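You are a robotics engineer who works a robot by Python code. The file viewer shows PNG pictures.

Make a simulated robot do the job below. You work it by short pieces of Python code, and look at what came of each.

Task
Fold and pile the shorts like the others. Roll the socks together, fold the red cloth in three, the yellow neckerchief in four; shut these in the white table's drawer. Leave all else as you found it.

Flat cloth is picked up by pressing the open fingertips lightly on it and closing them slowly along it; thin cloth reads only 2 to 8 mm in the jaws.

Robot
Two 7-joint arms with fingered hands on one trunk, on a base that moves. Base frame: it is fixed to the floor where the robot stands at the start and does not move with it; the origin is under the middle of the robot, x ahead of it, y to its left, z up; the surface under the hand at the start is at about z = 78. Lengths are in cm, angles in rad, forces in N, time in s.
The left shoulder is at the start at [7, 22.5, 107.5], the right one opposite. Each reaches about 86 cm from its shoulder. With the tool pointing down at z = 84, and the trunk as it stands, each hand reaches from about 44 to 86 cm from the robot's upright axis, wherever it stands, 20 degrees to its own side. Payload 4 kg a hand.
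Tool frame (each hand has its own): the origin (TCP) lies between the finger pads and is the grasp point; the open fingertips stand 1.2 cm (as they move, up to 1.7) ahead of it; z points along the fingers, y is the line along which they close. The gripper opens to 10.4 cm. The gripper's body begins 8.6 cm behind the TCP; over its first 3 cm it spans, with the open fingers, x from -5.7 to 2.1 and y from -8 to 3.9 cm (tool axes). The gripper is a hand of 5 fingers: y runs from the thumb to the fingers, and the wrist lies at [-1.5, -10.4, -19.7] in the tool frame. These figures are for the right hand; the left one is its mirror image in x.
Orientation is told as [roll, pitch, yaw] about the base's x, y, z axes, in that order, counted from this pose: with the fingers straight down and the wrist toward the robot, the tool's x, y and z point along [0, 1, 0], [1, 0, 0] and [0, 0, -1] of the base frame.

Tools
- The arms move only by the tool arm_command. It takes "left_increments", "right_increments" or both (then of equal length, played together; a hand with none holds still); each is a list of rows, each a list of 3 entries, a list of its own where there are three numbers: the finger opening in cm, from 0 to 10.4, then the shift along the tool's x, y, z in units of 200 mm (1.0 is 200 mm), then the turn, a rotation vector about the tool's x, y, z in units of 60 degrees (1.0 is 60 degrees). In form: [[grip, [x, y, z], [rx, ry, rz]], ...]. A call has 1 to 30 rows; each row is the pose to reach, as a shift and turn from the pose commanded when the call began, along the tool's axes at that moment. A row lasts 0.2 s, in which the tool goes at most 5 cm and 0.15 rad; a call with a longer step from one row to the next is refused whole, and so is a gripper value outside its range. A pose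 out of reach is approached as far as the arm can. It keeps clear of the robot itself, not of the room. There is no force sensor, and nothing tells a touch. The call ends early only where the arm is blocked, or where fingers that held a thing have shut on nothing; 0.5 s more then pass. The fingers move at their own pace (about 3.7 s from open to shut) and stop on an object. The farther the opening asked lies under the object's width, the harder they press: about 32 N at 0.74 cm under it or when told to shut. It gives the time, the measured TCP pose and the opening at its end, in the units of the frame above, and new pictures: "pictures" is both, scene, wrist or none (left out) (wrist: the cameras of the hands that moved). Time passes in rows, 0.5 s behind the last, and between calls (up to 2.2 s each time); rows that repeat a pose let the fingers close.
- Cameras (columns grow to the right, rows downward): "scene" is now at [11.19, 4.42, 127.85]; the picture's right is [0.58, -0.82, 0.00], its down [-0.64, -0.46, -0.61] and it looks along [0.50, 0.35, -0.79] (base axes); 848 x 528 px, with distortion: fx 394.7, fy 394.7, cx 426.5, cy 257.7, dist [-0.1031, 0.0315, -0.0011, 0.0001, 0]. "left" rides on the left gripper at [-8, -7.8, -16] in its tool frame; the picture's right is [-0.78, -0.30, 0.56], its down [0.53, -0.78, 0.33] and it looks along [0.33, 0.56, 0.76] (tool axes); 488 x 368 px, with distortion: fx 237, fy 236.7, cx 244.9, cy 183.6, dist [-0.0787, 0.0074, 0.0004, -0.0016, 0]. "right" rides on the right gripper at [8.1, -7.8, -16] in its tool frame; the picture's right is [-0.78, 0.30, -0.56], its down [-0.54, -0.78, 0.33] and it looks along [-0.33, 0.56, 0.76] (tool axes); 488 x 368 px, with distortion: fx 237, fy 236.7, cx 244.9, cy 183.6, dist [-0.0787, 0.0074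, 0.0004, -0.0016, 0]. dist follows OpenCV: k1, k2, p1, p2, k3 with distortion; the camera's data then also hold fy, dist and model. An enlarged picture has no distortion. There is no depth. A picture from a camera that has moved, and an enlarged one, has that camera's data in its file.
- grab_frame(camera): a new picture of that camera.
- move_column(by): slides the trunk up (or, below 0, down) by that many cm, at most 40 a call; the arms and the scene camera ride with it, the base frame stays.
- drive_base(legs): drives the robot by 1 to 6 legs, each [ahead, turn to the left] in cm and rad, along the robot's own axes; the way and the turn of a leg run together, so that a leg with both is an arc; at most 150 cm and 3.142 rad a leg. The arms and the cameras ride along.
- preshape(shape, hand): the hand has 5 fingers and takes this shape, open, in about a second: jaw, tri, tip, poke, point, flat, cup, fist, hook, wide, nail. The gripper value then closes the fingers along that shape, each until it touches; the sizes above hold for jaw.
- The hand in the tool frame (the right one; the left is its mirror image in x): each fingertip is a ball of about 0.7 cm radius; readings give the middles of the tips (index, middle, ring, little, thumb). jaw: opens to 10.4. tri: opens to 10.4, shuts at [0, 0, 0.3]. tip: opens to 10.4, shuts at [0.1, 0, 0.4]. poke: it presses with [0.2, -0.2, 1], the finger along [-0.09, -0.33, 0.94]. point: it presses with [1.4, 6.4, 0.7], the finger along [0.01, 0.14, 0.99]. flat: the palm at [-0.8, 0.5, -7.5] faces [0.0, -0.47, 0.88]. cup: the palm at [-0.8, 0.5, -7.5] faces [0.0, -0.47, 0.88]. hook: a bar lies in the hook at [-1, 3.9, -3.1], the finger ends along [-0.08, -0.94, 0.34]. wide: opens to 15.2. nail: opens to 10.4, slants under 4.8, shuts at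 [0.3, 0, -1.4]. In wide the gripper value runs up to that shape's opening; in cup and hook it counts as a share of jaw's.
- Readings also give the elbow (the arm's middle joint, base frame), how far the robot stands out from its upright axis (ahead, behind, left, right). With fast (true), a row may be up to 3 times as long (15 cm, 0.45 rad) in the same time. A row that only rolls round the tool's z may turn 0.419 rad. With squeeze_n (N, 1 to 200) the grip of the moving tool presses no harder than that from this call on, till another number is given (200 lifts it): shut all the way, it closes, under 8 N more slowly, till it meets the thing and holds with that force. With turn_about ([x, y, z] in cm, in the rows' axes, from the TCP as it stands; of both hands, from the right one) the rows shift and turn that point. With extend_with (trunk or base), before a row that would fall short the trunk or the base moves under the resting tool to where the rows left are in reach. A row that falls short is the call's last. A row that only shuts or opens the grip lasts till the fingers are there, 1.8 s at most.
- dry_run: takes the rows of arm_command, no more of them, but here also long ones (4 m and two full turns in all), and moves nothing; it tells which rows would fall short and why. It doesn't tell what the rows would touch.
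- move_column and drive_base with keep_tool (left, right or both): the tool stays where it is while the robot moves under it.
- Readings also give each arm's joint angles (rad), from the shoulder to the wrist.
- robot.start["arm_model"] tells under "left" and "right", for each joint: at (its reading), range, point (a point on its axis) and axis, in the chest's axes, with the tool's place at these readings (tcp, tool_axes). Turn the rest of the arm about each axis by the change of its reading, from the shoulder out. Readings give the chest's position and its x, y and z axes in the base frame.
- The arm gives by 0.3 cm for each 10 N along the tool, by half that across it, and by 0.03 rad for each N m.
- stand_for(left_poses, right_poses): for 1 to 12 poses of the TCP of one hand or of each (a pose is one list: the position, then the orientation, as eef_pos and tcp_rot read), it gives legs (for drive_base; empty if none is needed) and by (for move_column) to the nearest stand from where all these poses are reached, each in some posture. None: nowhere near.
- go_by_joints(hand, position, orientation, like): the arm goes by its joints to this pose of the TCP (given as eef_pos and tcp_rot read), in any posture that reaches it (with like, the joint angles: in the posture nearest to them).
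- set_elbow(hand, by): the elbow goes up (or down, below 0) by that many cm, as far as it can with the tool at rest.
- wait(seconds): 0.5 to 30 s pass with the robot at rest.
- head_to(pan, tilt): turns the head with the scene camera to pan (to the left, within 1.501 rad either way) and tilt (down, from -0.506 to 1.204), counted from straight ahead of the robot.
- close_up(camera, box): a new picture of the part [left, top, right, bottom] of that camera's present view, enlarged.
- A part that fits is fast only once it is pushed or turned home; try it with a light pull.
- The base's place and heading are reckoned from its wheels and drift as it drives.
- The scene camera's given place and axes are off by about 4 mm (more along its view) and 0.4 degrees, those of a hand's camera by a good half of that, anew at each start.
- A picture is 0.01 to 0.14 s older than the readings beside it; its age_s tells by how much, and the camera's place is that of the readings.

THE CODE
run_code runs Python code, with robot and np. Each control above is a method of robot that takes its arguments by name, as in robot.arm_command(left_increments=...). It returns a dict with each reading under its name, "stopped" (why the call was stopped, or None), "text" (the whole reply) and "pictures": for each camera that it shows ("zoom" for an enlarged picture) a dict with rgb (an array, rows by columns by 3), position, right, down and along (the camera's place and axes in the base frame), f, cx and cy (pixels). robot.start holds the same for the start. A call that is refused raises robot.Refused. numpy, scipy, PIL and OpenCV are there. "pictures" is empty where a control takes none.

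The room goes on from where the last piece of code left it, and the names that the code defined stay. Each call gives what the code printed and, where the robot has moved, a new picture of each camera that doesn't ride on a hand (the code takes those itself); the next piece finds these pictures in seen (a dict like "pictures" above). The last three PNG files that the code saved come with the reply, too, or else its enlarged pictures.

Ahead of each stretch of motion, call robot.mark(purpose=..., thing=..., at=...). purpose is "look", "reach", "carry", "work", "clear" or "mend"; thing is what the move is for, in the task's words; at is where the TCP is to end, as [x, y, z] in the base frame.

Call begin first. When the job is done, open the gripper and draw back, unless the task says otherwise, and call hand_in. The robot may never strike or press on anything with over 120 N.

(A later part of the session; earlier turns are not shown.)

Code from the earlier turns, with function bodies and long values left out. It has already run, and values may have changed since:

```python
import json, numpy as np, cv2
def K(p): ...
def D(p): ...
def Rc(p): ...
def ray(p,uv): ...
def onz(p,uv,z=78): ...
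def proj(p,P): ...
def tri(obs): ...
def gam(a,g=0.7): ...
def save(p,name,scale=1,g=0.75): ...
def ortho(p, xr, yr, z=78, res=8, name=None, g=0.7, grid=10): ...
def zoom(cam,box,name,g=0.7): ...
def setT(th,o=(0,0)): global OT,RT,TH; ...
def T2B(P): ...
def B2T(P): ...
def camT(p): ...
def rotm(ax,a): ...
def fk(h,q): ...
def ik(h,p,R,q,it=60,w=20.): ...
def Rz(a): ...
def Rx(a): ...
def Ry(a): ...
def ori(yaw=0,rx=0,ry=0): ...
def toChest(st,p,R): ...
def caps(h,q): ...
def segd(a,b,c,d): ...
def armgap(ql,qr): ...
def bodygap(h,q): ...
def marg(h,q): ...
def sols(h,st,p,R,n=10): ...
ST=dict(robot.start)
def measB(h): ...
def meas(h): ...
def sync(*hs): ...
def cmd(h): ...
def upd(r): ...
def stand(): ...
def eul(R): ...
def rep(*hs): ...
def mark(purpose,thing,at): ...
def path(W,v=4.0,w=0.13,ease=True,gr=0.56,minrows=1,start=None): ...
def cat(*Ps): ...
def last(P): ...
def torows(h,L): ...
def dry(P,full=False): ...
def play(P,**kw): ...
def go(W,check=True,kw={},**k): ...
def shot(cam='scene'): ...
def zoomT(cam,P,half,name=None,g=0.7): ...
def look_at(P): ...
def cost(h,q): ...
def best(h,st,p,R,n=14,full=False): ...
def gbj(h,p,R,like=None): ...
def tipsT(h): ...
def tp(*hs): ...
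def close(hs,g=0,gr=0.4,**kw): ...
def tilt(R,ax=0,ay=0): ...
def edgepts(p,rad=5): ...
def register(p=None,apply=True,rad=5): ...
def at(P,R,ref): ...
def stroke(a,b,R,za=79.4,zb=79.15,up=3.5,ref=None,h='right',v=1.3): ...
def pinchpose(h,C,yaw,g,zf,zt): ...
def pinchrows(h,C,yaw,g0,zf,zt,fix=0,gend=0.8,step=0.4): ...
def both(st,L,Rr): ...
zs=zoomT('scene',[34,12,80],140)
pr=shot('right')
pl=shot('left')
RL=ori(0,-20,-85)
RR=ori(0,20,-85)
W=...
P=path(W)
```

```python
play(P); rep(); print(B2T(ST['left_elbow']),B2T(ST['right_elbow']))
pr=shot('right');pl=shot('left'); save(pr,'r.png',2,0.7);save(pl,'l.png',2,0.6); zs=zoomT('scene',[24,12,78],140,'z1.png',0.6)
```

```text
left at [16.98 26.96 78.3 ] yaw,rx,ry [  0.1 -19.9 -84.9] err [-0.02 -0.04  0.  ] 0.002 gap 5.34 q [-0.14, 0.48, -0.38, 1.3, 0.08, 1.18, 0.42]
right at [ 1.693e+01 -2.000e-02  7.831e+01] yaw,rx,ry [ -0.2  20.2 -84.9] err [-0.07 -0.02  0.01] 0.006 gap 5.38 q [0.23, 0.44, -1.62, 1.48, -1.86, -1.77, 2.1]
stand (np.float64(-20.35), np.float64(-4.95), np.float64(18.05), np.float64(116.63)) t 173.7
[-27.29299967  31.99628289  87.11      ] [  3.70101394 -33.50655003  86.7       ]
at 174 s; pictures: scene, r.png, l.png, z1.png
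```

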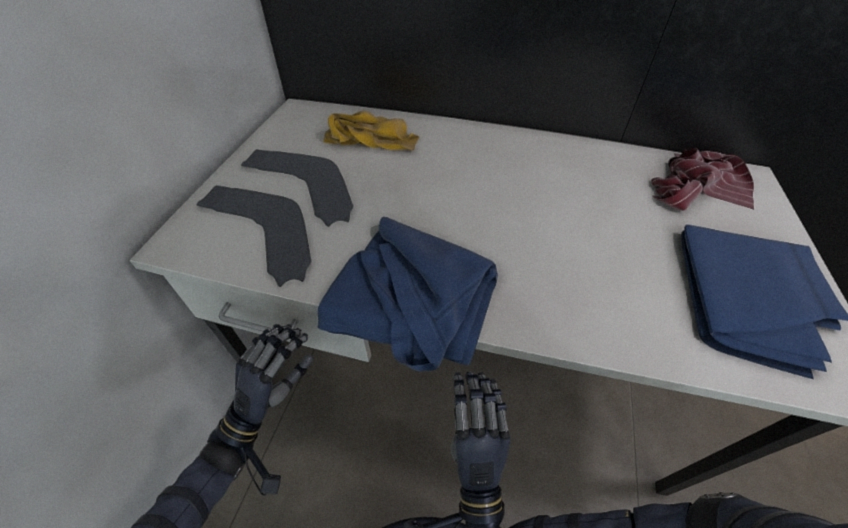

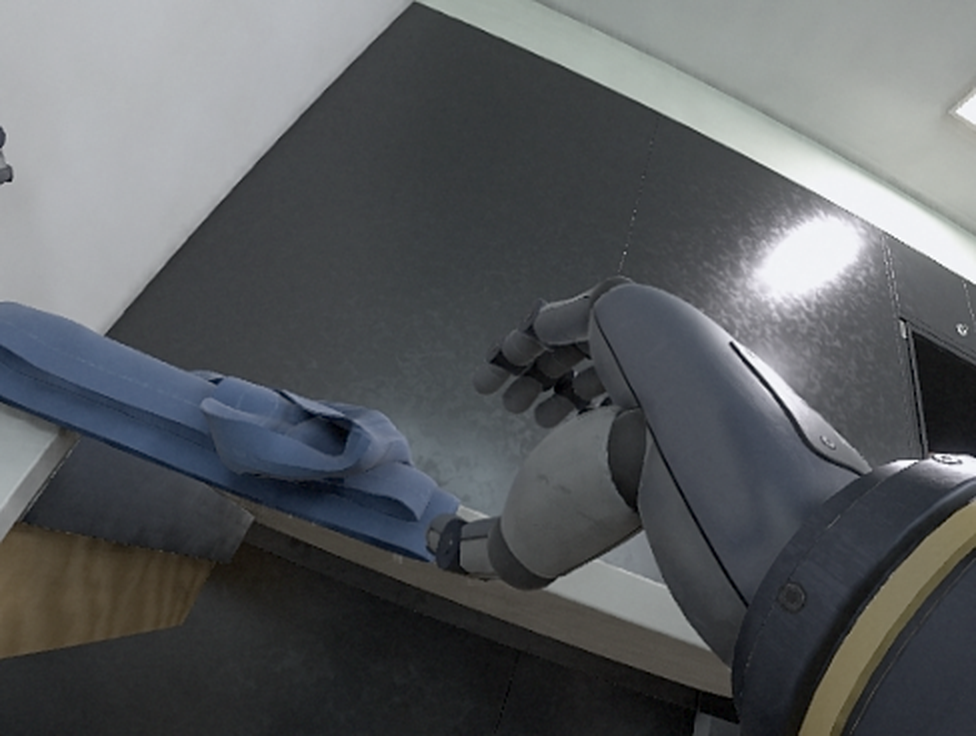

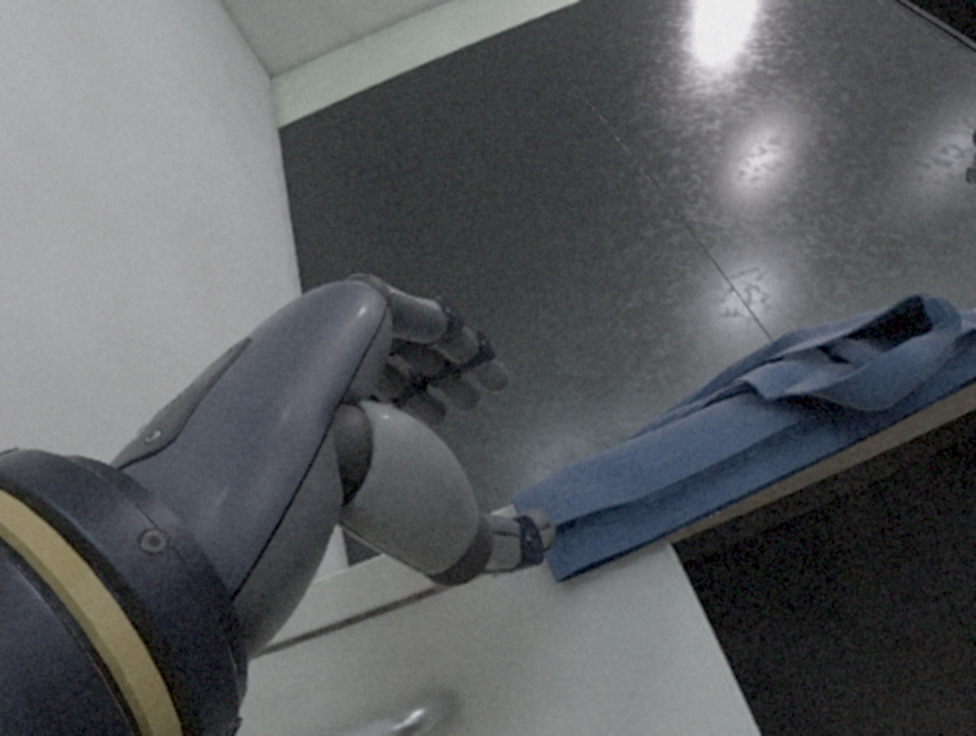

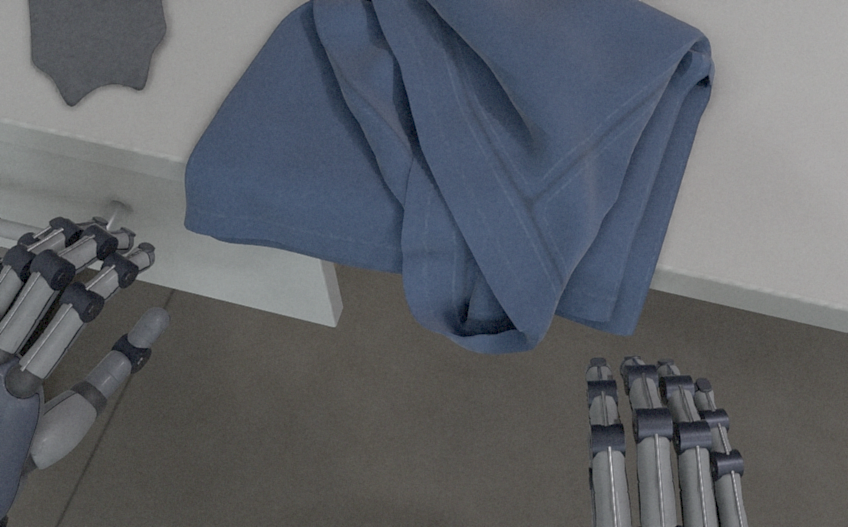

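```python
def onplane(p,uv,ax,val):
    d=ray(p,uv);o=np.array(p['position']); return (o+d*((val-o[ax])/d[:,ax])[:,None]).round(2)
print(pl['position'],pr['position'])
for X in(23,24,25): print(X,onplane(pl,[(557/2,582/2),(553/2,527/2),(513/2,497/2),(680/2,532/2),(900/2,412/2)],0,X).tolist())
for X in(23,24,25): print(X,onplane(pr,[(437/2,562/2),(420/2,520/2),(200/2,480/2),(5/2,402/2)],0,X).tolist())
print(tri([(zs,(631,335)),(pr,(437/2,563/2))]),tri([(zs,(612,320)),(pr,(418/2,520/2))]),tri([(zs,(185,228)),(pl,(545/2,530/2))]))
zoomT('left',[24.5,25,76],70,'l.png',0.55);zoomT('right',[24.5,2,76],70,'r.png',0.6);
```

```text
[-1.39844626 24.92031627 72.13      ] [-1.56453442  2.07233135 72.17      ]
23 [[23.0, 27.14, 73.34], [23.0, 26.37, 75.77], [23.0, 27.74, 77.9], [23.0, 20.88, 73.37], [23.0, 8.55, 74.36]]
24 [[24.0, 27.23, 73.39], [24.0, 26.43, 75.92], [24.0, 27.86, 78.14], [24.0, 20.71, 73.42], [24.0, 7.88, 74.45]]
25 [[25.0, 27.32, 73.44], [25.0, 26.49, 76.07], [25.0, 27.98, 78.38], [25.0, 20.55, 73.48], [25.0, 7.21, 74.54]]
23 [[23.0, -0.43, 74.42], [23.0, 1.09, 75.97], [23.0, 11.54, 73.82], [23.0, 21.94, 73.43]]
24 [[24.0, -0.53, 74.51], [24.0, 1.05, 76.13], [24.0, 11.92, 73.88], [24.0, 22.75, 73.48]]
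25 [[25.0, -0.64, 74.6], [25.0, 1.01, 76.28], [25.0, 12.31, 73.95], [25.0, 23.56, 73.53]]
(array([24.07645953, -0.40822795, 74.47951729]), [0.15, 0.15]) (array([23.9213683 ,  1.05402054, 76.07579033]), [0.1, 0.1]) (array([23.12303482, 27.16375886, 75.94866736]), [0.38, 0.38])
at 174 s; pictures: l.png, r.png
```

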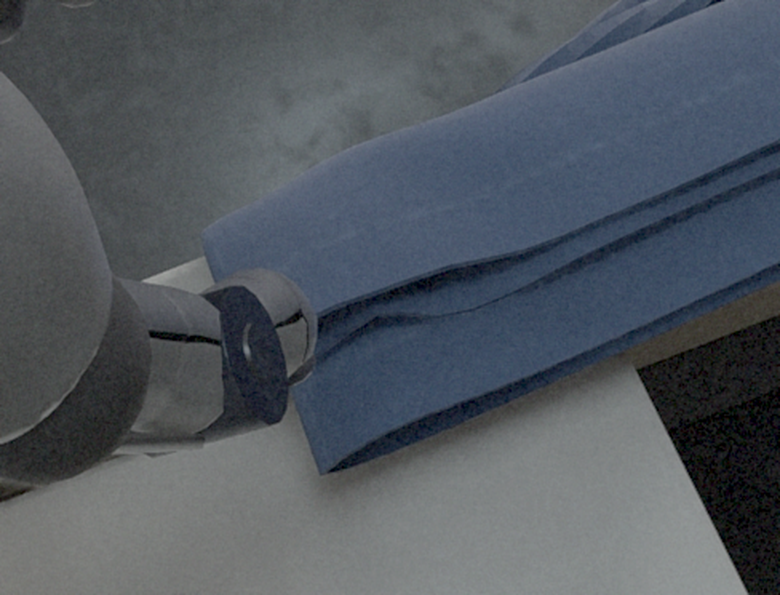

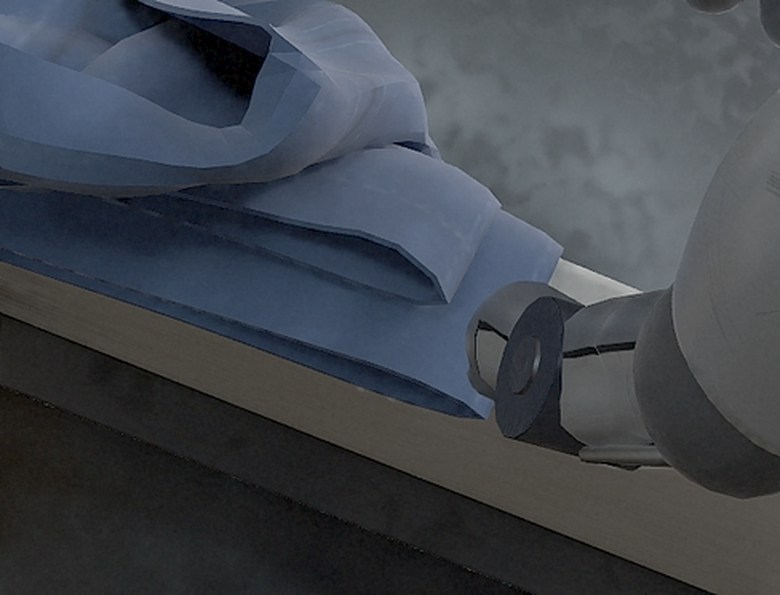

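```python
W={'left':[([21.5,25.6,76.7],None,8),([25.25,24.7,76.7],None,8)],'right':[([21.5,1.6,77.2],None,7.5),([25.25,2.5,77.2],None,7.5)]}
P=path(W,v=2); r=dry(P)
if 'every row' in r['text']:
    play(P); rep(); print(tipsT('left')[4],tipsT('right')[4]); zoomT('left',[24.5,25,75],70,'l0.png',0.55)
    P=path({'left':[([24.9,24.7,78.2],None,4.5),([24.9,24.7,78.2],None,1.3)],'right':[([24.9,2.5,78.2],None,4.5),([24.9,2.5,78.2],None,1.3)]},gr=0.5,ease=False)
    P={h:L+[(L[-1][0],L[-1][1],0.)]*4 for h,L in P.items()}
    play(P); rep(); tp()
    zoomT('left',[24.5,25,77],70,'l.png',0.55);zoomT('right',[24.5,2,77],70,'r.png',0.6);
```

```text
dry(9 rows): every row is in reach
left fingertips at the last pose, as now bent (base frame): [[17.5, 31.1, 80.1], [17.6, 32.8, 80.1], [17.4, 34.6, 80.1], [16.3, 36.0, 80.4], [16.9, 31.7, 73.2]]
right fingertips at the last pose, as now bent (base frame): [[23.3, 11.2, 80.6], [24.4, 9.8, 80.6], [25.1, 8.2, 80.6], [24.9, 6.3, 80.9], [23.1, 10.4, 73.7]]
left at [25.27 24.63 76.77] yaw,rx,ry [  0.1 -20.1 -85. ] err [ 0.02 -0.07  0.07] 0.003 gap 7.84 q [0.1, 0.34, -0.46, 1.04, 0.03, 1.17, 0.42]
right at [25.33  2.46 77.18] yaw,rx,ry [ -0.1  20.1 -84.7] err [ 0.08 -0.04 -0.02] 0.006 gap 7.33 q [0.34, 0.38, -1.54, 1.31, -1.76, -1.66, 2.25]
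stand (np.float64(-20.34), np.float64(-4.93), np.float64(18.05), np.float64(116.63)) t 175.9
[25.10121169 24.52457007 71.93589728] [25.25499195  2.58616865 72.66790251]
left at [24.87 24.68 78.27] yaw,rx,ry [  0. -20. -85.] err [-0.03 -0.02  0.07] 0.001 gap 0.62 q [0.07, 0.36, -0.44, 1.14, 0.04, 1.12, 0.42]
right at [24.91  2.44 78.22] yaw,rx,ry [ -0.1  20.2 -84.7] err [ 0.01 -0.06  0.02] 0.006 gap 0.74 q [0.34, 0.39, -1.54, 1.36, -1.76, -1.66, 2.21]
stand (np.float64(-20.37), np.float64(-4.94), np.float64(18.05), np.float64(116.63)) t 181.7
left tips [[-0.46, 1.25, 0.35], [1.0, 1.11, 0.35], [2.85, 0.83, 0.12], [4.17, 0.71, -1.16], [-0.12, -0.28, 0.01]] low z [78.8  78.62 78.3  78.25 77.29]
right tips [[0.13, 1.37, 0.32], [-1.25, 0.98, 0.23], [-2.88, 0.76, 0.03], [-4.24, 0.92, -1.08], [-0.17, -0.11, -0.14]] low z [78.86 78.43 78.18 78.39 77.42]
at 183 s; pictures: scene, l0.png, l.png, r.png
```

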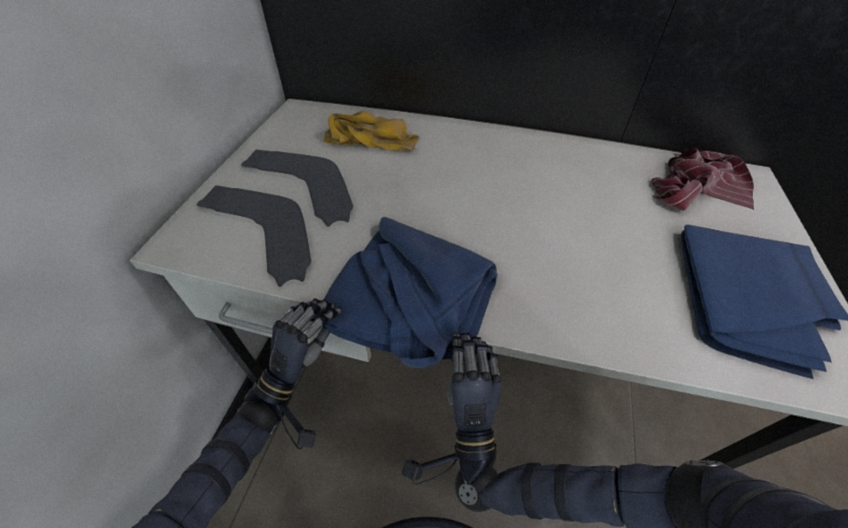

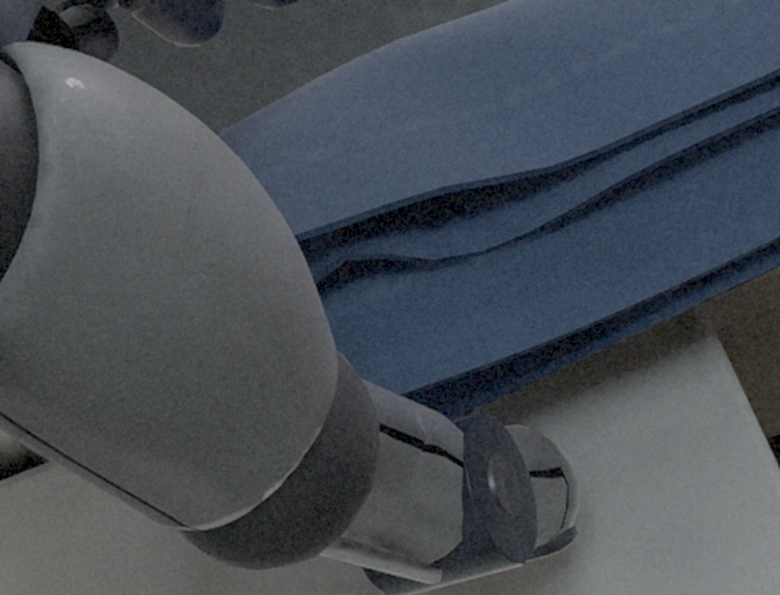

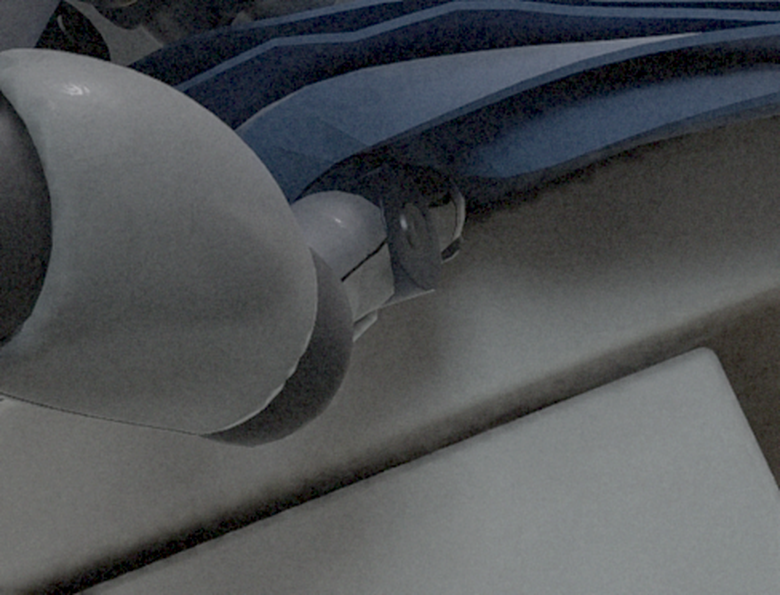

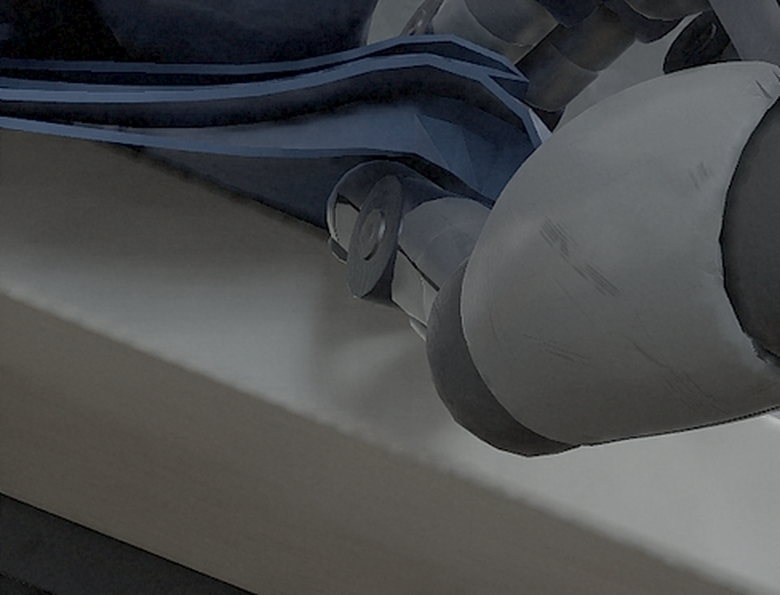

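```python
mark('carry','shorts',[48,13.6,129])
def two(pts,yl,yr,roll=20):
    return {'left':[([x,yl+dy,z],ori(0,-roll,p)) for x,z,p,dy in pts],'right':[([x,yr+dy,z],ori(0,roll,p)) for x,z,p,dy in pts]}
W=two([(25.5,83,-83,0),(32,97,-72,-0.5),(41,113,-62,-1.5),(47,129,-60,-3)],24.7,2.5)
P=path(W,v=3); r=dry(P)
if 'every row' in r['text']:
    play(P); rep(); save(shot('right'),'r.png',2,0.7);save(shot('left'),'l.png',2,0.6)
```

```text
dry(21 rows): every row is in reach
left fingertips at the last pose, as now bent (base frame): [[39.4, 34.5, 129.9], [39.4, 36.1, 129.7], [39.1, 37.8, 129.2], [38.0, 39.3, 129.5], [38.4, 34.7, 128.8]]
right fingertips at the last pose, as now bent (base frame): [[45.7, 14.1, 130.1], [46.1, 13.0, 129.6], [46.8, 11.4, 129.1], [46.7, 9.6, 129.6], [44.8, 13.6, 128.9]]
left at [ 47.01  21.69 129.02] yaw,rx,ry [  0.2 -20.1 -60.2] err [ 0.01 -0.01  0.02] 0.004 gap 0.55 q [1.4, 0.52, -0.9, 1.49, 0.75, -0.48, 0.67]
right at [ 47.06  -0.51 128.95] yaw,rx,ry [  0.2  20.1 -59.9] err [ 0.06 -0.01 -0.05] 0.004 gap 0.27 q [1.32, 0.66, -0.83, 1.98, 0.08, -1.26, 1.15]
stand (np.float64(-20.31), np.float64(-4.93), np.float64(18.05), np.float64(116.6)) t 187.4
at 188 s; pictures: scene, r.png, l.png
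```

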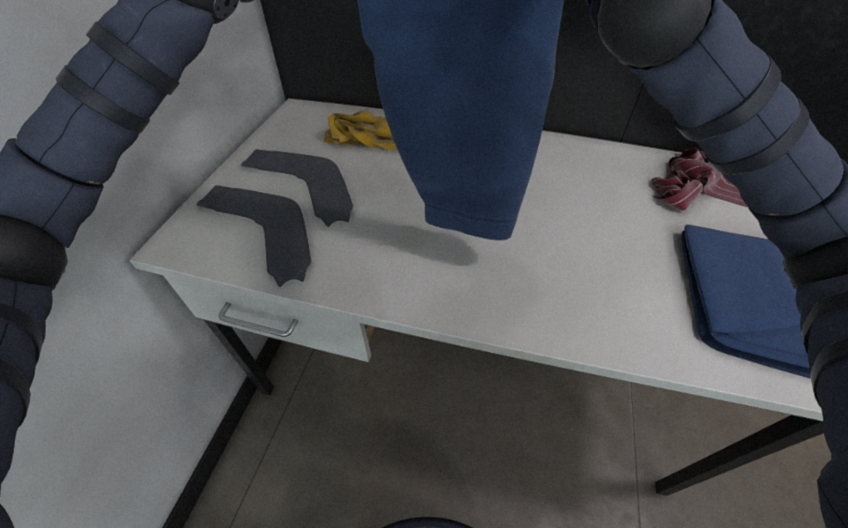

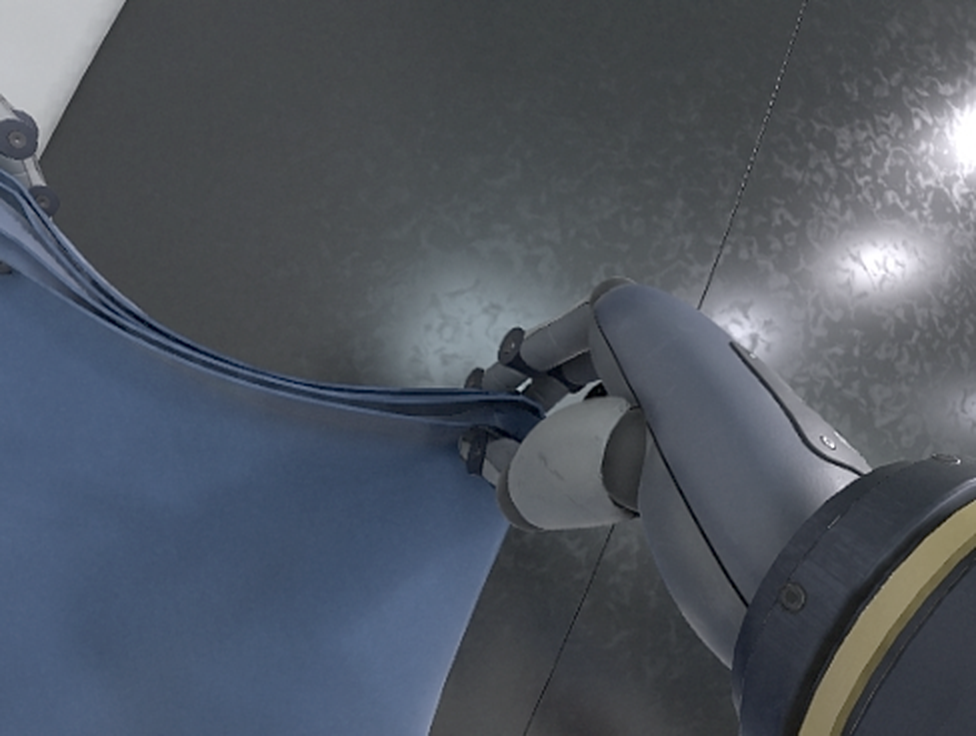

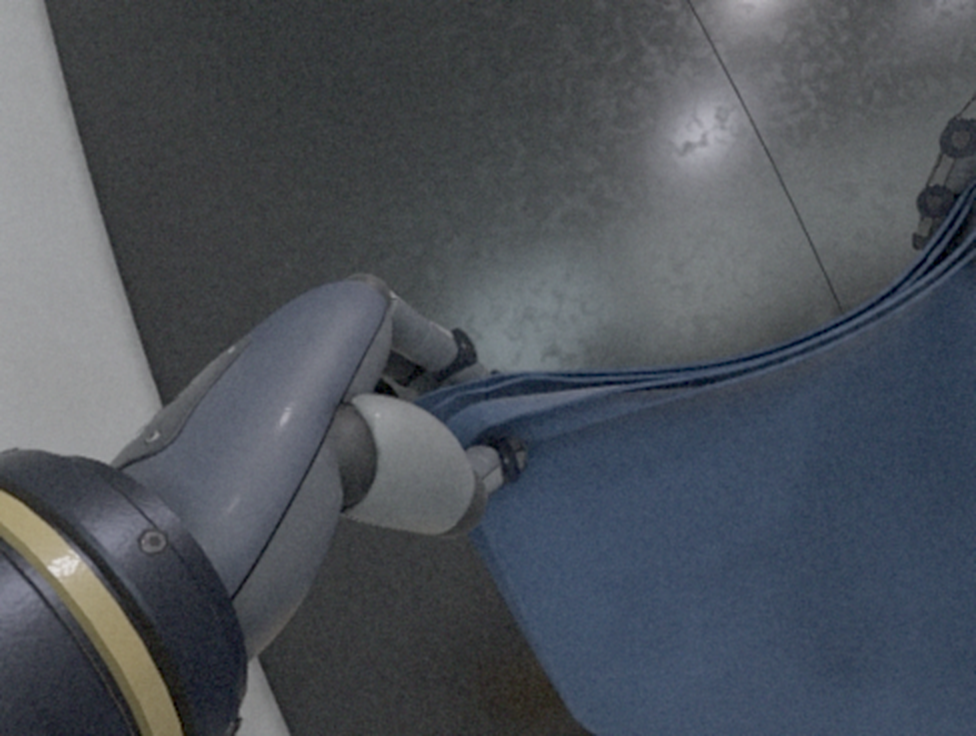

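```python
ps=shot()
for X in (48,50,52): print(onplane(ps,[(427,222),(511,238)],0,X).tolist())
print(onz(ps,[(345,225),(477,260)],78))
mark('work','shorts',[41,10.6,82])
W1=two([(46.5,125,-58,0),(43,121,-52,0),(35,113.5,-38,0),(27,106,-22,0)],21.7,-0.5)
P1=path(W1,v=2.2)
P2=path(two([(22.5,101,-12,0),(30,98,-5,0),(38,89,5,0),(41,82,10,0)],21.7,-0.5),v=2.2,start=last(P1))
r=dry(cat(P1,P2))
if 'every row' in r['text']:
    play(P1); rep(); save(shot('right'),'r.png',2,0.7);save(shot('left'),'l.png',2,0.6)
```

```text
[[48.0, 13.74, 83.11], [48.0, -3.13, 83.05]]
[[50.0, 14.28, 81.17], [50.0, -3.2, 81.11]]
[[52.0, 14.82, 79.23], [52.0, -3.26, 79.16]]
[[47.69116669 32.22976832 78.        ]
 [45.17506175  2.57401895 78.        ]]
dry(35 rows): right hand would fall short: row 15, 16, 17, 18, 19 (row 15: joint 4, 6 at its end (1 is at the shoulder); short by 0.8 cm and 0.017 rad; another posture of the arm reaches the last pose; with extend_with the robot looks for a place from which the rows are in reach)
left fingertips at the last pose, as now bent (base frame): [[34.1, 32.8, 81.7], [33.5, 34.4, 81.2], [32.5, 35.8, 81.0], [32.2, 37.6, 81.6], [32.6, 32.9, 82.2]]
right fingertips at the last pose, as now bent (base frame): [[40.0, 13.2, 81.6], [40.0, 11.3, 81.2], [40.1, 9.5, 80.9], [40.9, 7.9, 81.6], [39.3, 12.0, 82.1]]
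at 191 s; pictures: scene
```

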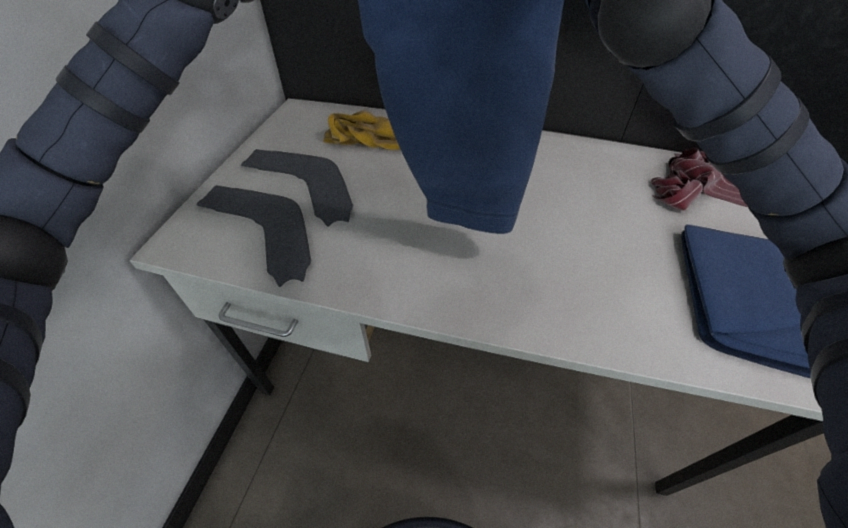

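```python
W1=two([(53,126.5,-62,0),(51.5,123,-60,0),(47,119,-55,0),(40,112.5,-42,0),(33,106,-30,0)],21.7,-0.5)
P1=path(W1,v=2.0)
P2=path(two([(28.5,100.5,-22,0),(35,97.5,-14,0),(43,89,-3,0),(46.5,82,5,0)],21.7,-0.5),v=2.2,start=last(P1))
r=dry(cat(P1,P2))
if 'every row' in r['text']:
    play(P1); rep(); save(shot('right'),'r.png',2,0.7);save(shot('left'),'l.png',2,0.6)
```

```text
dry(38 rows): every row is in reach
left fingertips at the last pose, as now bent (base frame): [[39.4, 34.4, 81.8], [38.9, 35.9, 81.3], [37.9, 37.4, 81.0], [37.6, 39.1, 81.7], [37.9, 34.5, 82.1]]
right fingertips at the last pose, as now bent (base frame): [[45.3, 14.7, 81.7], [45.4, 12.9, 81.2], [45.5, 11.0, 80.9], [46.2, 9.4, 81.7], [44.5, 13.5, 82.1]]
left at [ 33.01  21.78 106.01] yaw,rx,ry [  0.1 -19.8 -30.1] err [0.01 0.08 0.01] 0.004 gap 0.55 q [1.04, 0.84, -0.92, 2.03, 0.8, -0.82, 0.87]
right at [ 33.01  -0.46 105.99] yaw,rx,ry [ -0.   20.2 -30.1] err [ 0.01  0.04 -0.01] 0.004 gap 0.27 q [0.92, 0.66, -0.89, 2.41, 0.13, -1.73, 1.4]
stand (np.float64(-20.33), np.float64(-4.92), np.float64(18.05), np.float64(116.57)) t 196.1
at 196 s; pictures: scene, r.png, l.png
```

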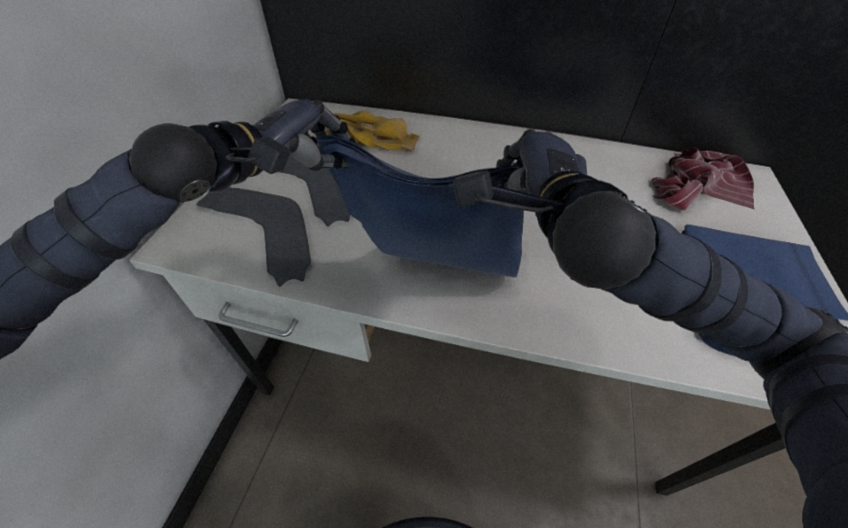

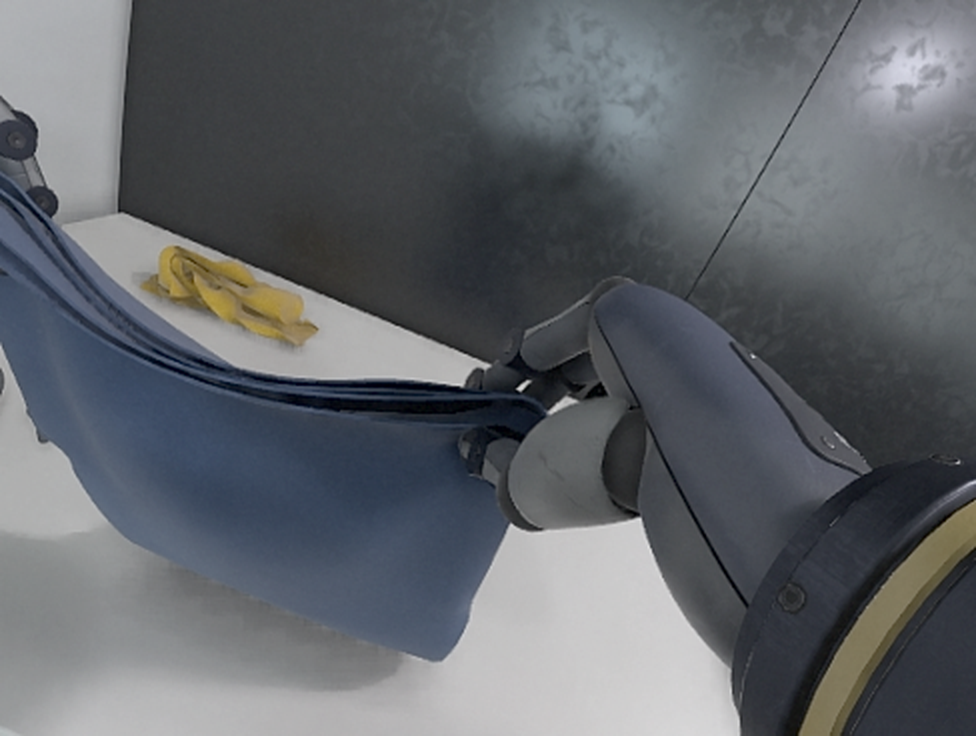

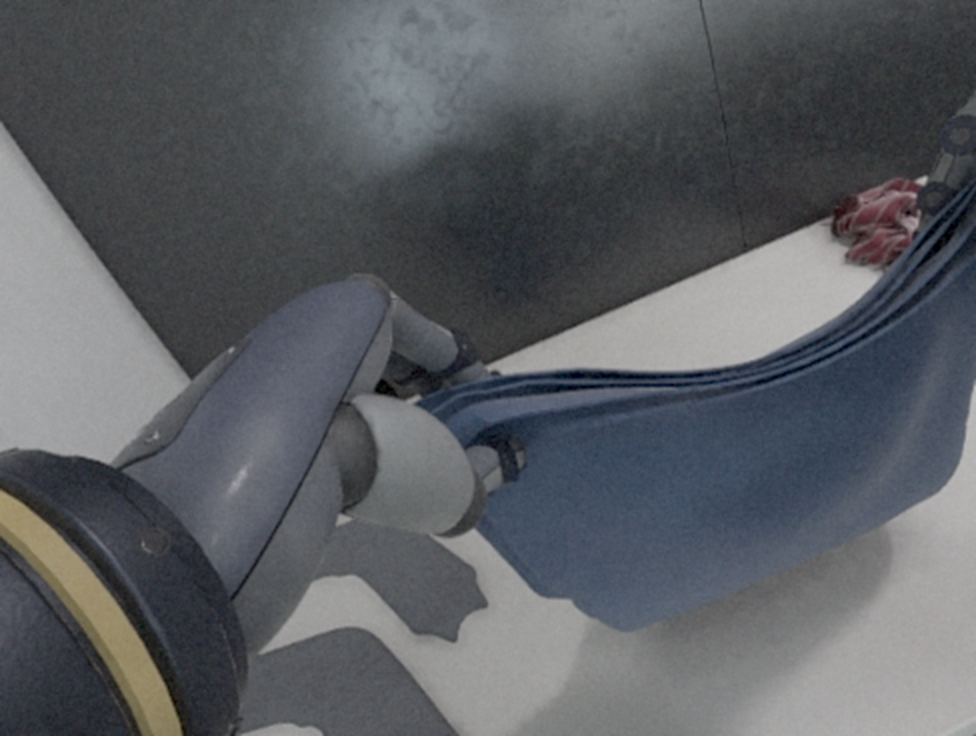

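```python
P=path(two([(28.5,100.3,-22,0)],21.7,-0.5),v=2.0); play(P); rep()
zs=zoomT('scene',[48,8,80],130,'z1.png',0.6); ortho(zs,(25,65),(-12,30),z=78.5,name='o0.png',res=18,grid=5,g=0.6);
```

```text
left at [ 28.47  21.68 100.31] yaw,rx,ry [  0.1 -20.  -22.3] err [-0.03 -0.02  0.01] 0.005 gap 0.47 q [0.94, 0.93, -0.94, 2.13, 0.82, -0.86, 0.91]
right at [ 28.46  -0.55 100.28] yaw,rx,ry [ -0.1  20.1 -21.7] err [-0.04 -0.05 -0.02] 0.005 gap 0.27 q [0.81, 0.64, -0.95, 2.48, 0.12, -1.8, 1.48]
stand (np.float64(-20.34), np.float64(-4.92), np.float64(18.05), np.float64(116.64)) t 198.1
at 198 s; pictures: scene, z1.png, o0.png
```

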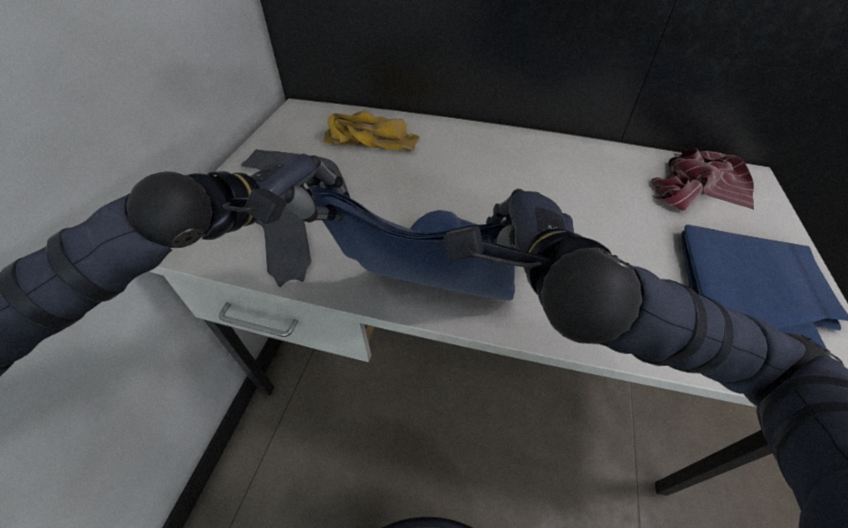

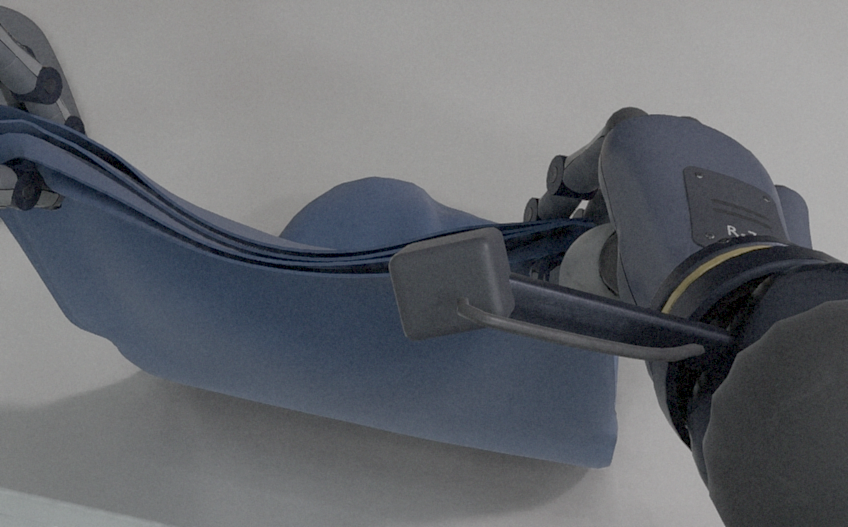

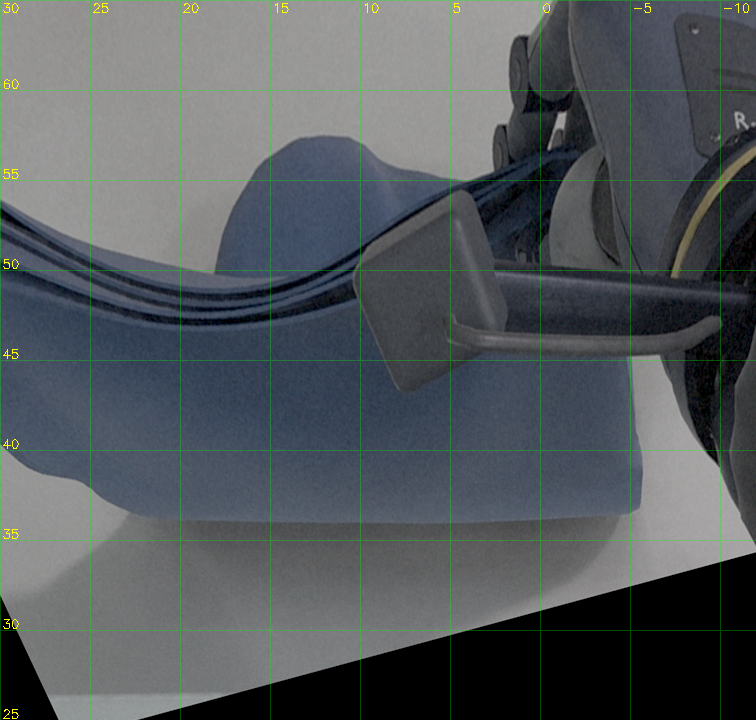

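```python
z=camT(robot.close_up(camera='scene',box=[400,195,500,245])['pictures']['zoom']); save(z,'z1.png',1,0.5)
z=camT(robot.close_up(camera='scene',box=[530,195,600,245])['pictures']['zoom']); save(z,'z2.png',1,0.5)
save(shot('left'),'l.png',2,0.6)
```

```text
at 198 s; pictures: z1.png, z2.png, l.png
```

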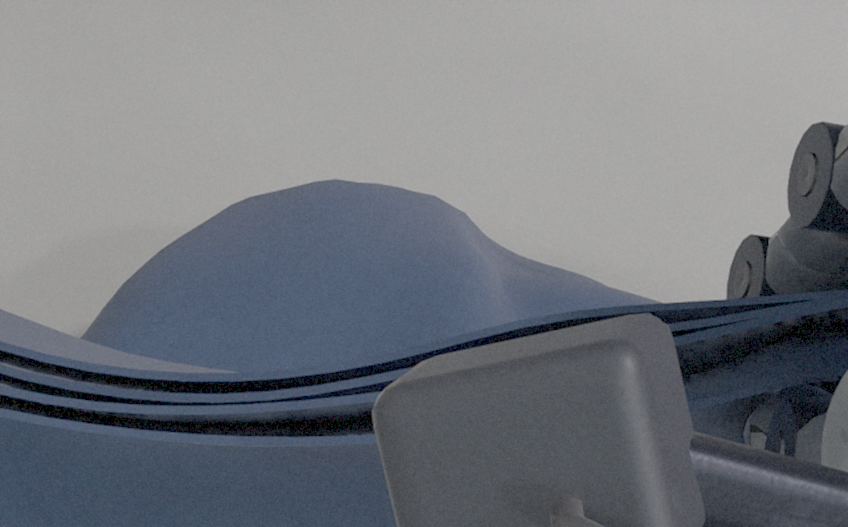

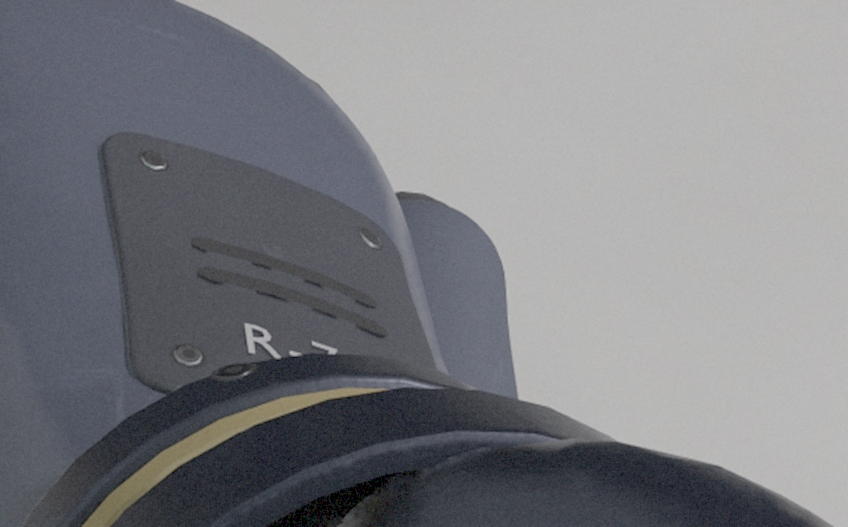

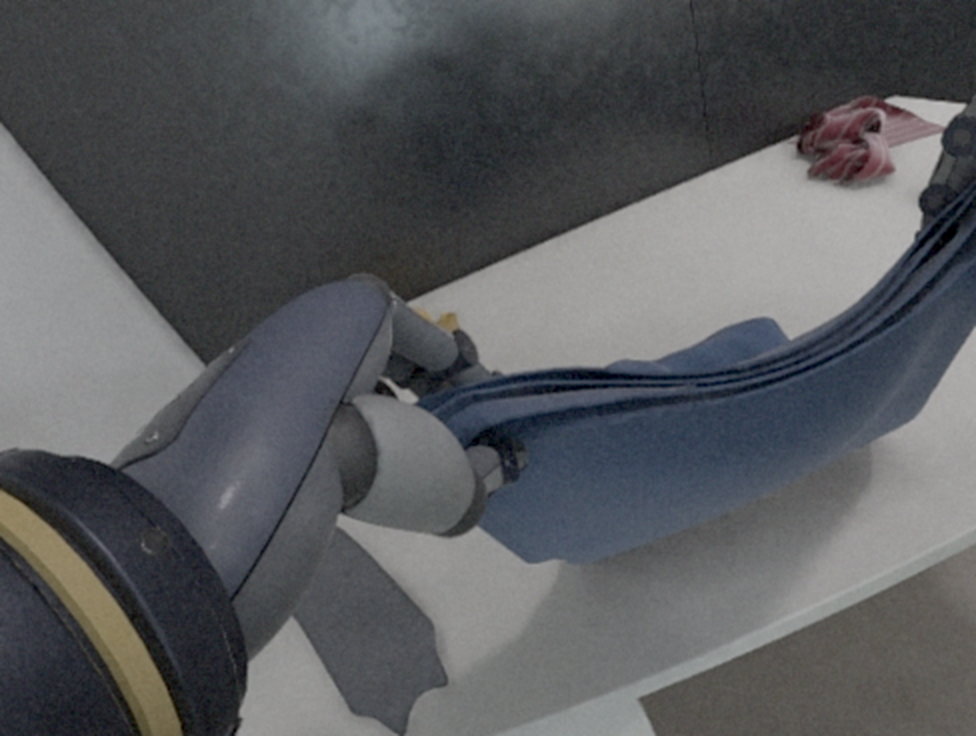

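```python
mark('mend','shorts',[59,10.6,126])
P=path(two([(38,111,-40,0),(50,124,-60,0),(59,127,-72,0)],21.7,-0.5),v=2.5); r=dry(P)
if 'every row' in r['text']:
    play(P); rep()
```

```text
dry(19 rows): every row is in reach
left fingertips at the last pose, as now bent (base frame): [[50.8, 37.7, 128.0], [50.7, 39.4, 127.8], [50.5, 41.1, 127.2], [49.4, 42.6, 127.6], [50.0, 38.1, 126.8]]
right fingertips at the last pose, as now bent (base frame): [[56.6, 18.0, 128.2], [57.5, 16.4, 127.7], [58.2, 14.7, 127.2], [58.0, 12.9, 127.6], [56.2, 17.0, 127.3]]
left at [ 59.03  21.77 127.  ] yaw,rx,ry [  0.3 -20.1 -71.9] err [ 0.03  0.07 -0.  ] 0.006 gap 0.39 q [1.57, 0.24, -1.29, 0.79, 0.91, 0.17, 0.6]
right at [ 59.04  -0.6  127.06] yaw,rx,ry [ -0.   19.9 -72.1] err [ 0.04 -0.1   0.06] 0.002 gap 0.27 q [1.22, 0.59, -0.84, 1.56, -0.3, -0.74, 1.31]
stand (np.float64(-20.31), np.float64(-4.93), np.float64(18.05), np.float64(116.55)) t 203.3
at 203 s; pictures: scene
```

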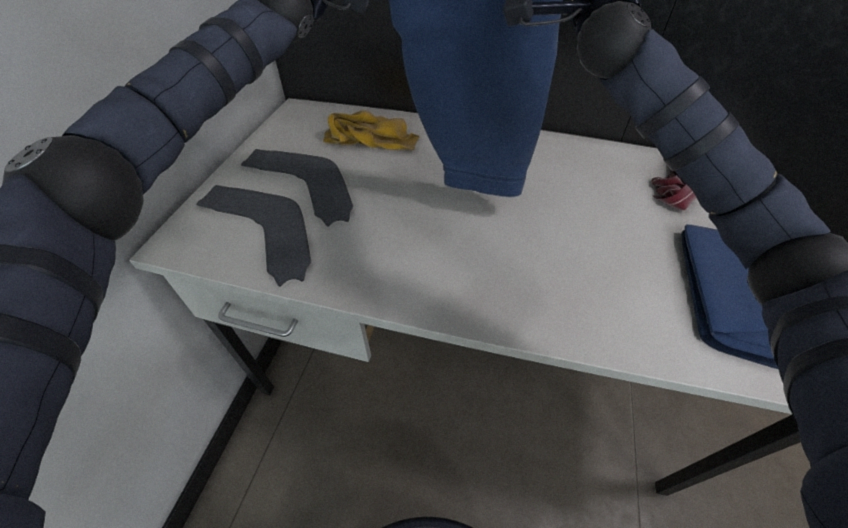

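```python
zs=zoomT('scene',[60,6,82],70,'z1.png',0.55); print(ST['time_s'])
```

```text
203.3
at 205 s; pictures: z1.png
```

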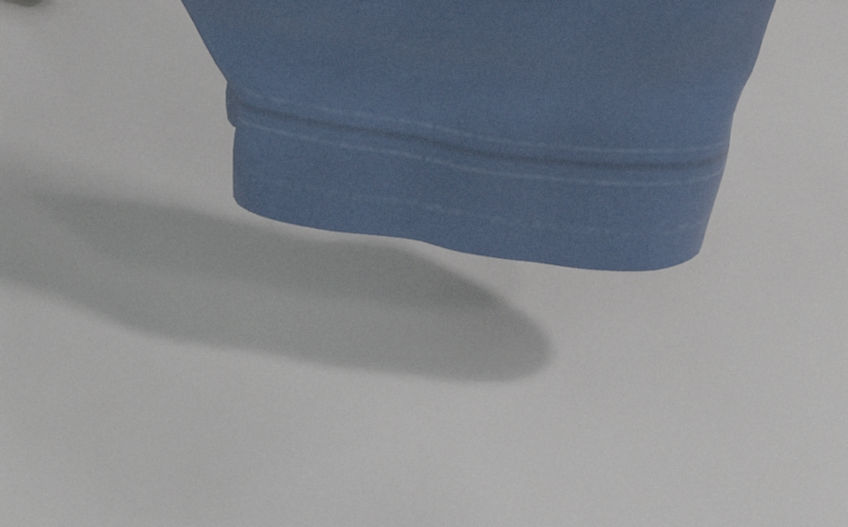

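```python
mark('work','shorts',[46.5,10.6,82])
P=path(two([(55,124,-68,0),(42,117,-48,0),(33,109,-32,0),(28.5,100.3,-22,0)],21.7,-0.5),v=3.2); r=dry(P)
if 'every row' in r['text']:
    play(P); rep()
    zs=zoomT('scene',[48,8,80],130,'z1.png',0.6); ortho(zs,(25,65),(-12,30),z=78.5,name='o0.png',res=18,grid=5,g=0.6); save(shot('left'),'l.png',2,0.6)
```

```text
dry(16 rows): every row is in reach
left fingertips at the last pose, as now bent (base frame): [[22.2, 29.3, 100.6], [21.7, 31.0, 100.1], [20.9, 32.5, 99.5], [20.3, 34.1, 100.3], [20.6, 29.5, 100.3]]
right fingertips at the last pose, as now bent (base frame): [[28.0, 9.7, 100.7], [28.3, 7.9, 100.0], [28.6, 6.1, 99.5], [29.0, 4.4, 100.3], [27.2, 8.5, 100.5]]
left at [ 28.45  21.66 100.26] yaw,rx,ry [  0.1 -20.3 -22.3] err [-0.05 -0.04 -0.04] 0.006 gap 0.39 q [0.82, 0.87, -0.78, 2.12, 0.83, -0.93, 0.81]
right at [ 28.41  -0.61 100.42] yaw,rx,ry [ -0.   19.9 -22.1] err [-0.09 -0.11  0.12] 0.003 gap 0.23 q [0.79, 0.63, -0.93, 2.49, 0.11, -1.81, 1.46]
stand (np.float64(-20.33), np.float64(-4.92), np.float64(18.05), np.float64(116.64)) t 208.5
at 209 s; pictures: scene, z1.png, o0.png, l.png
```

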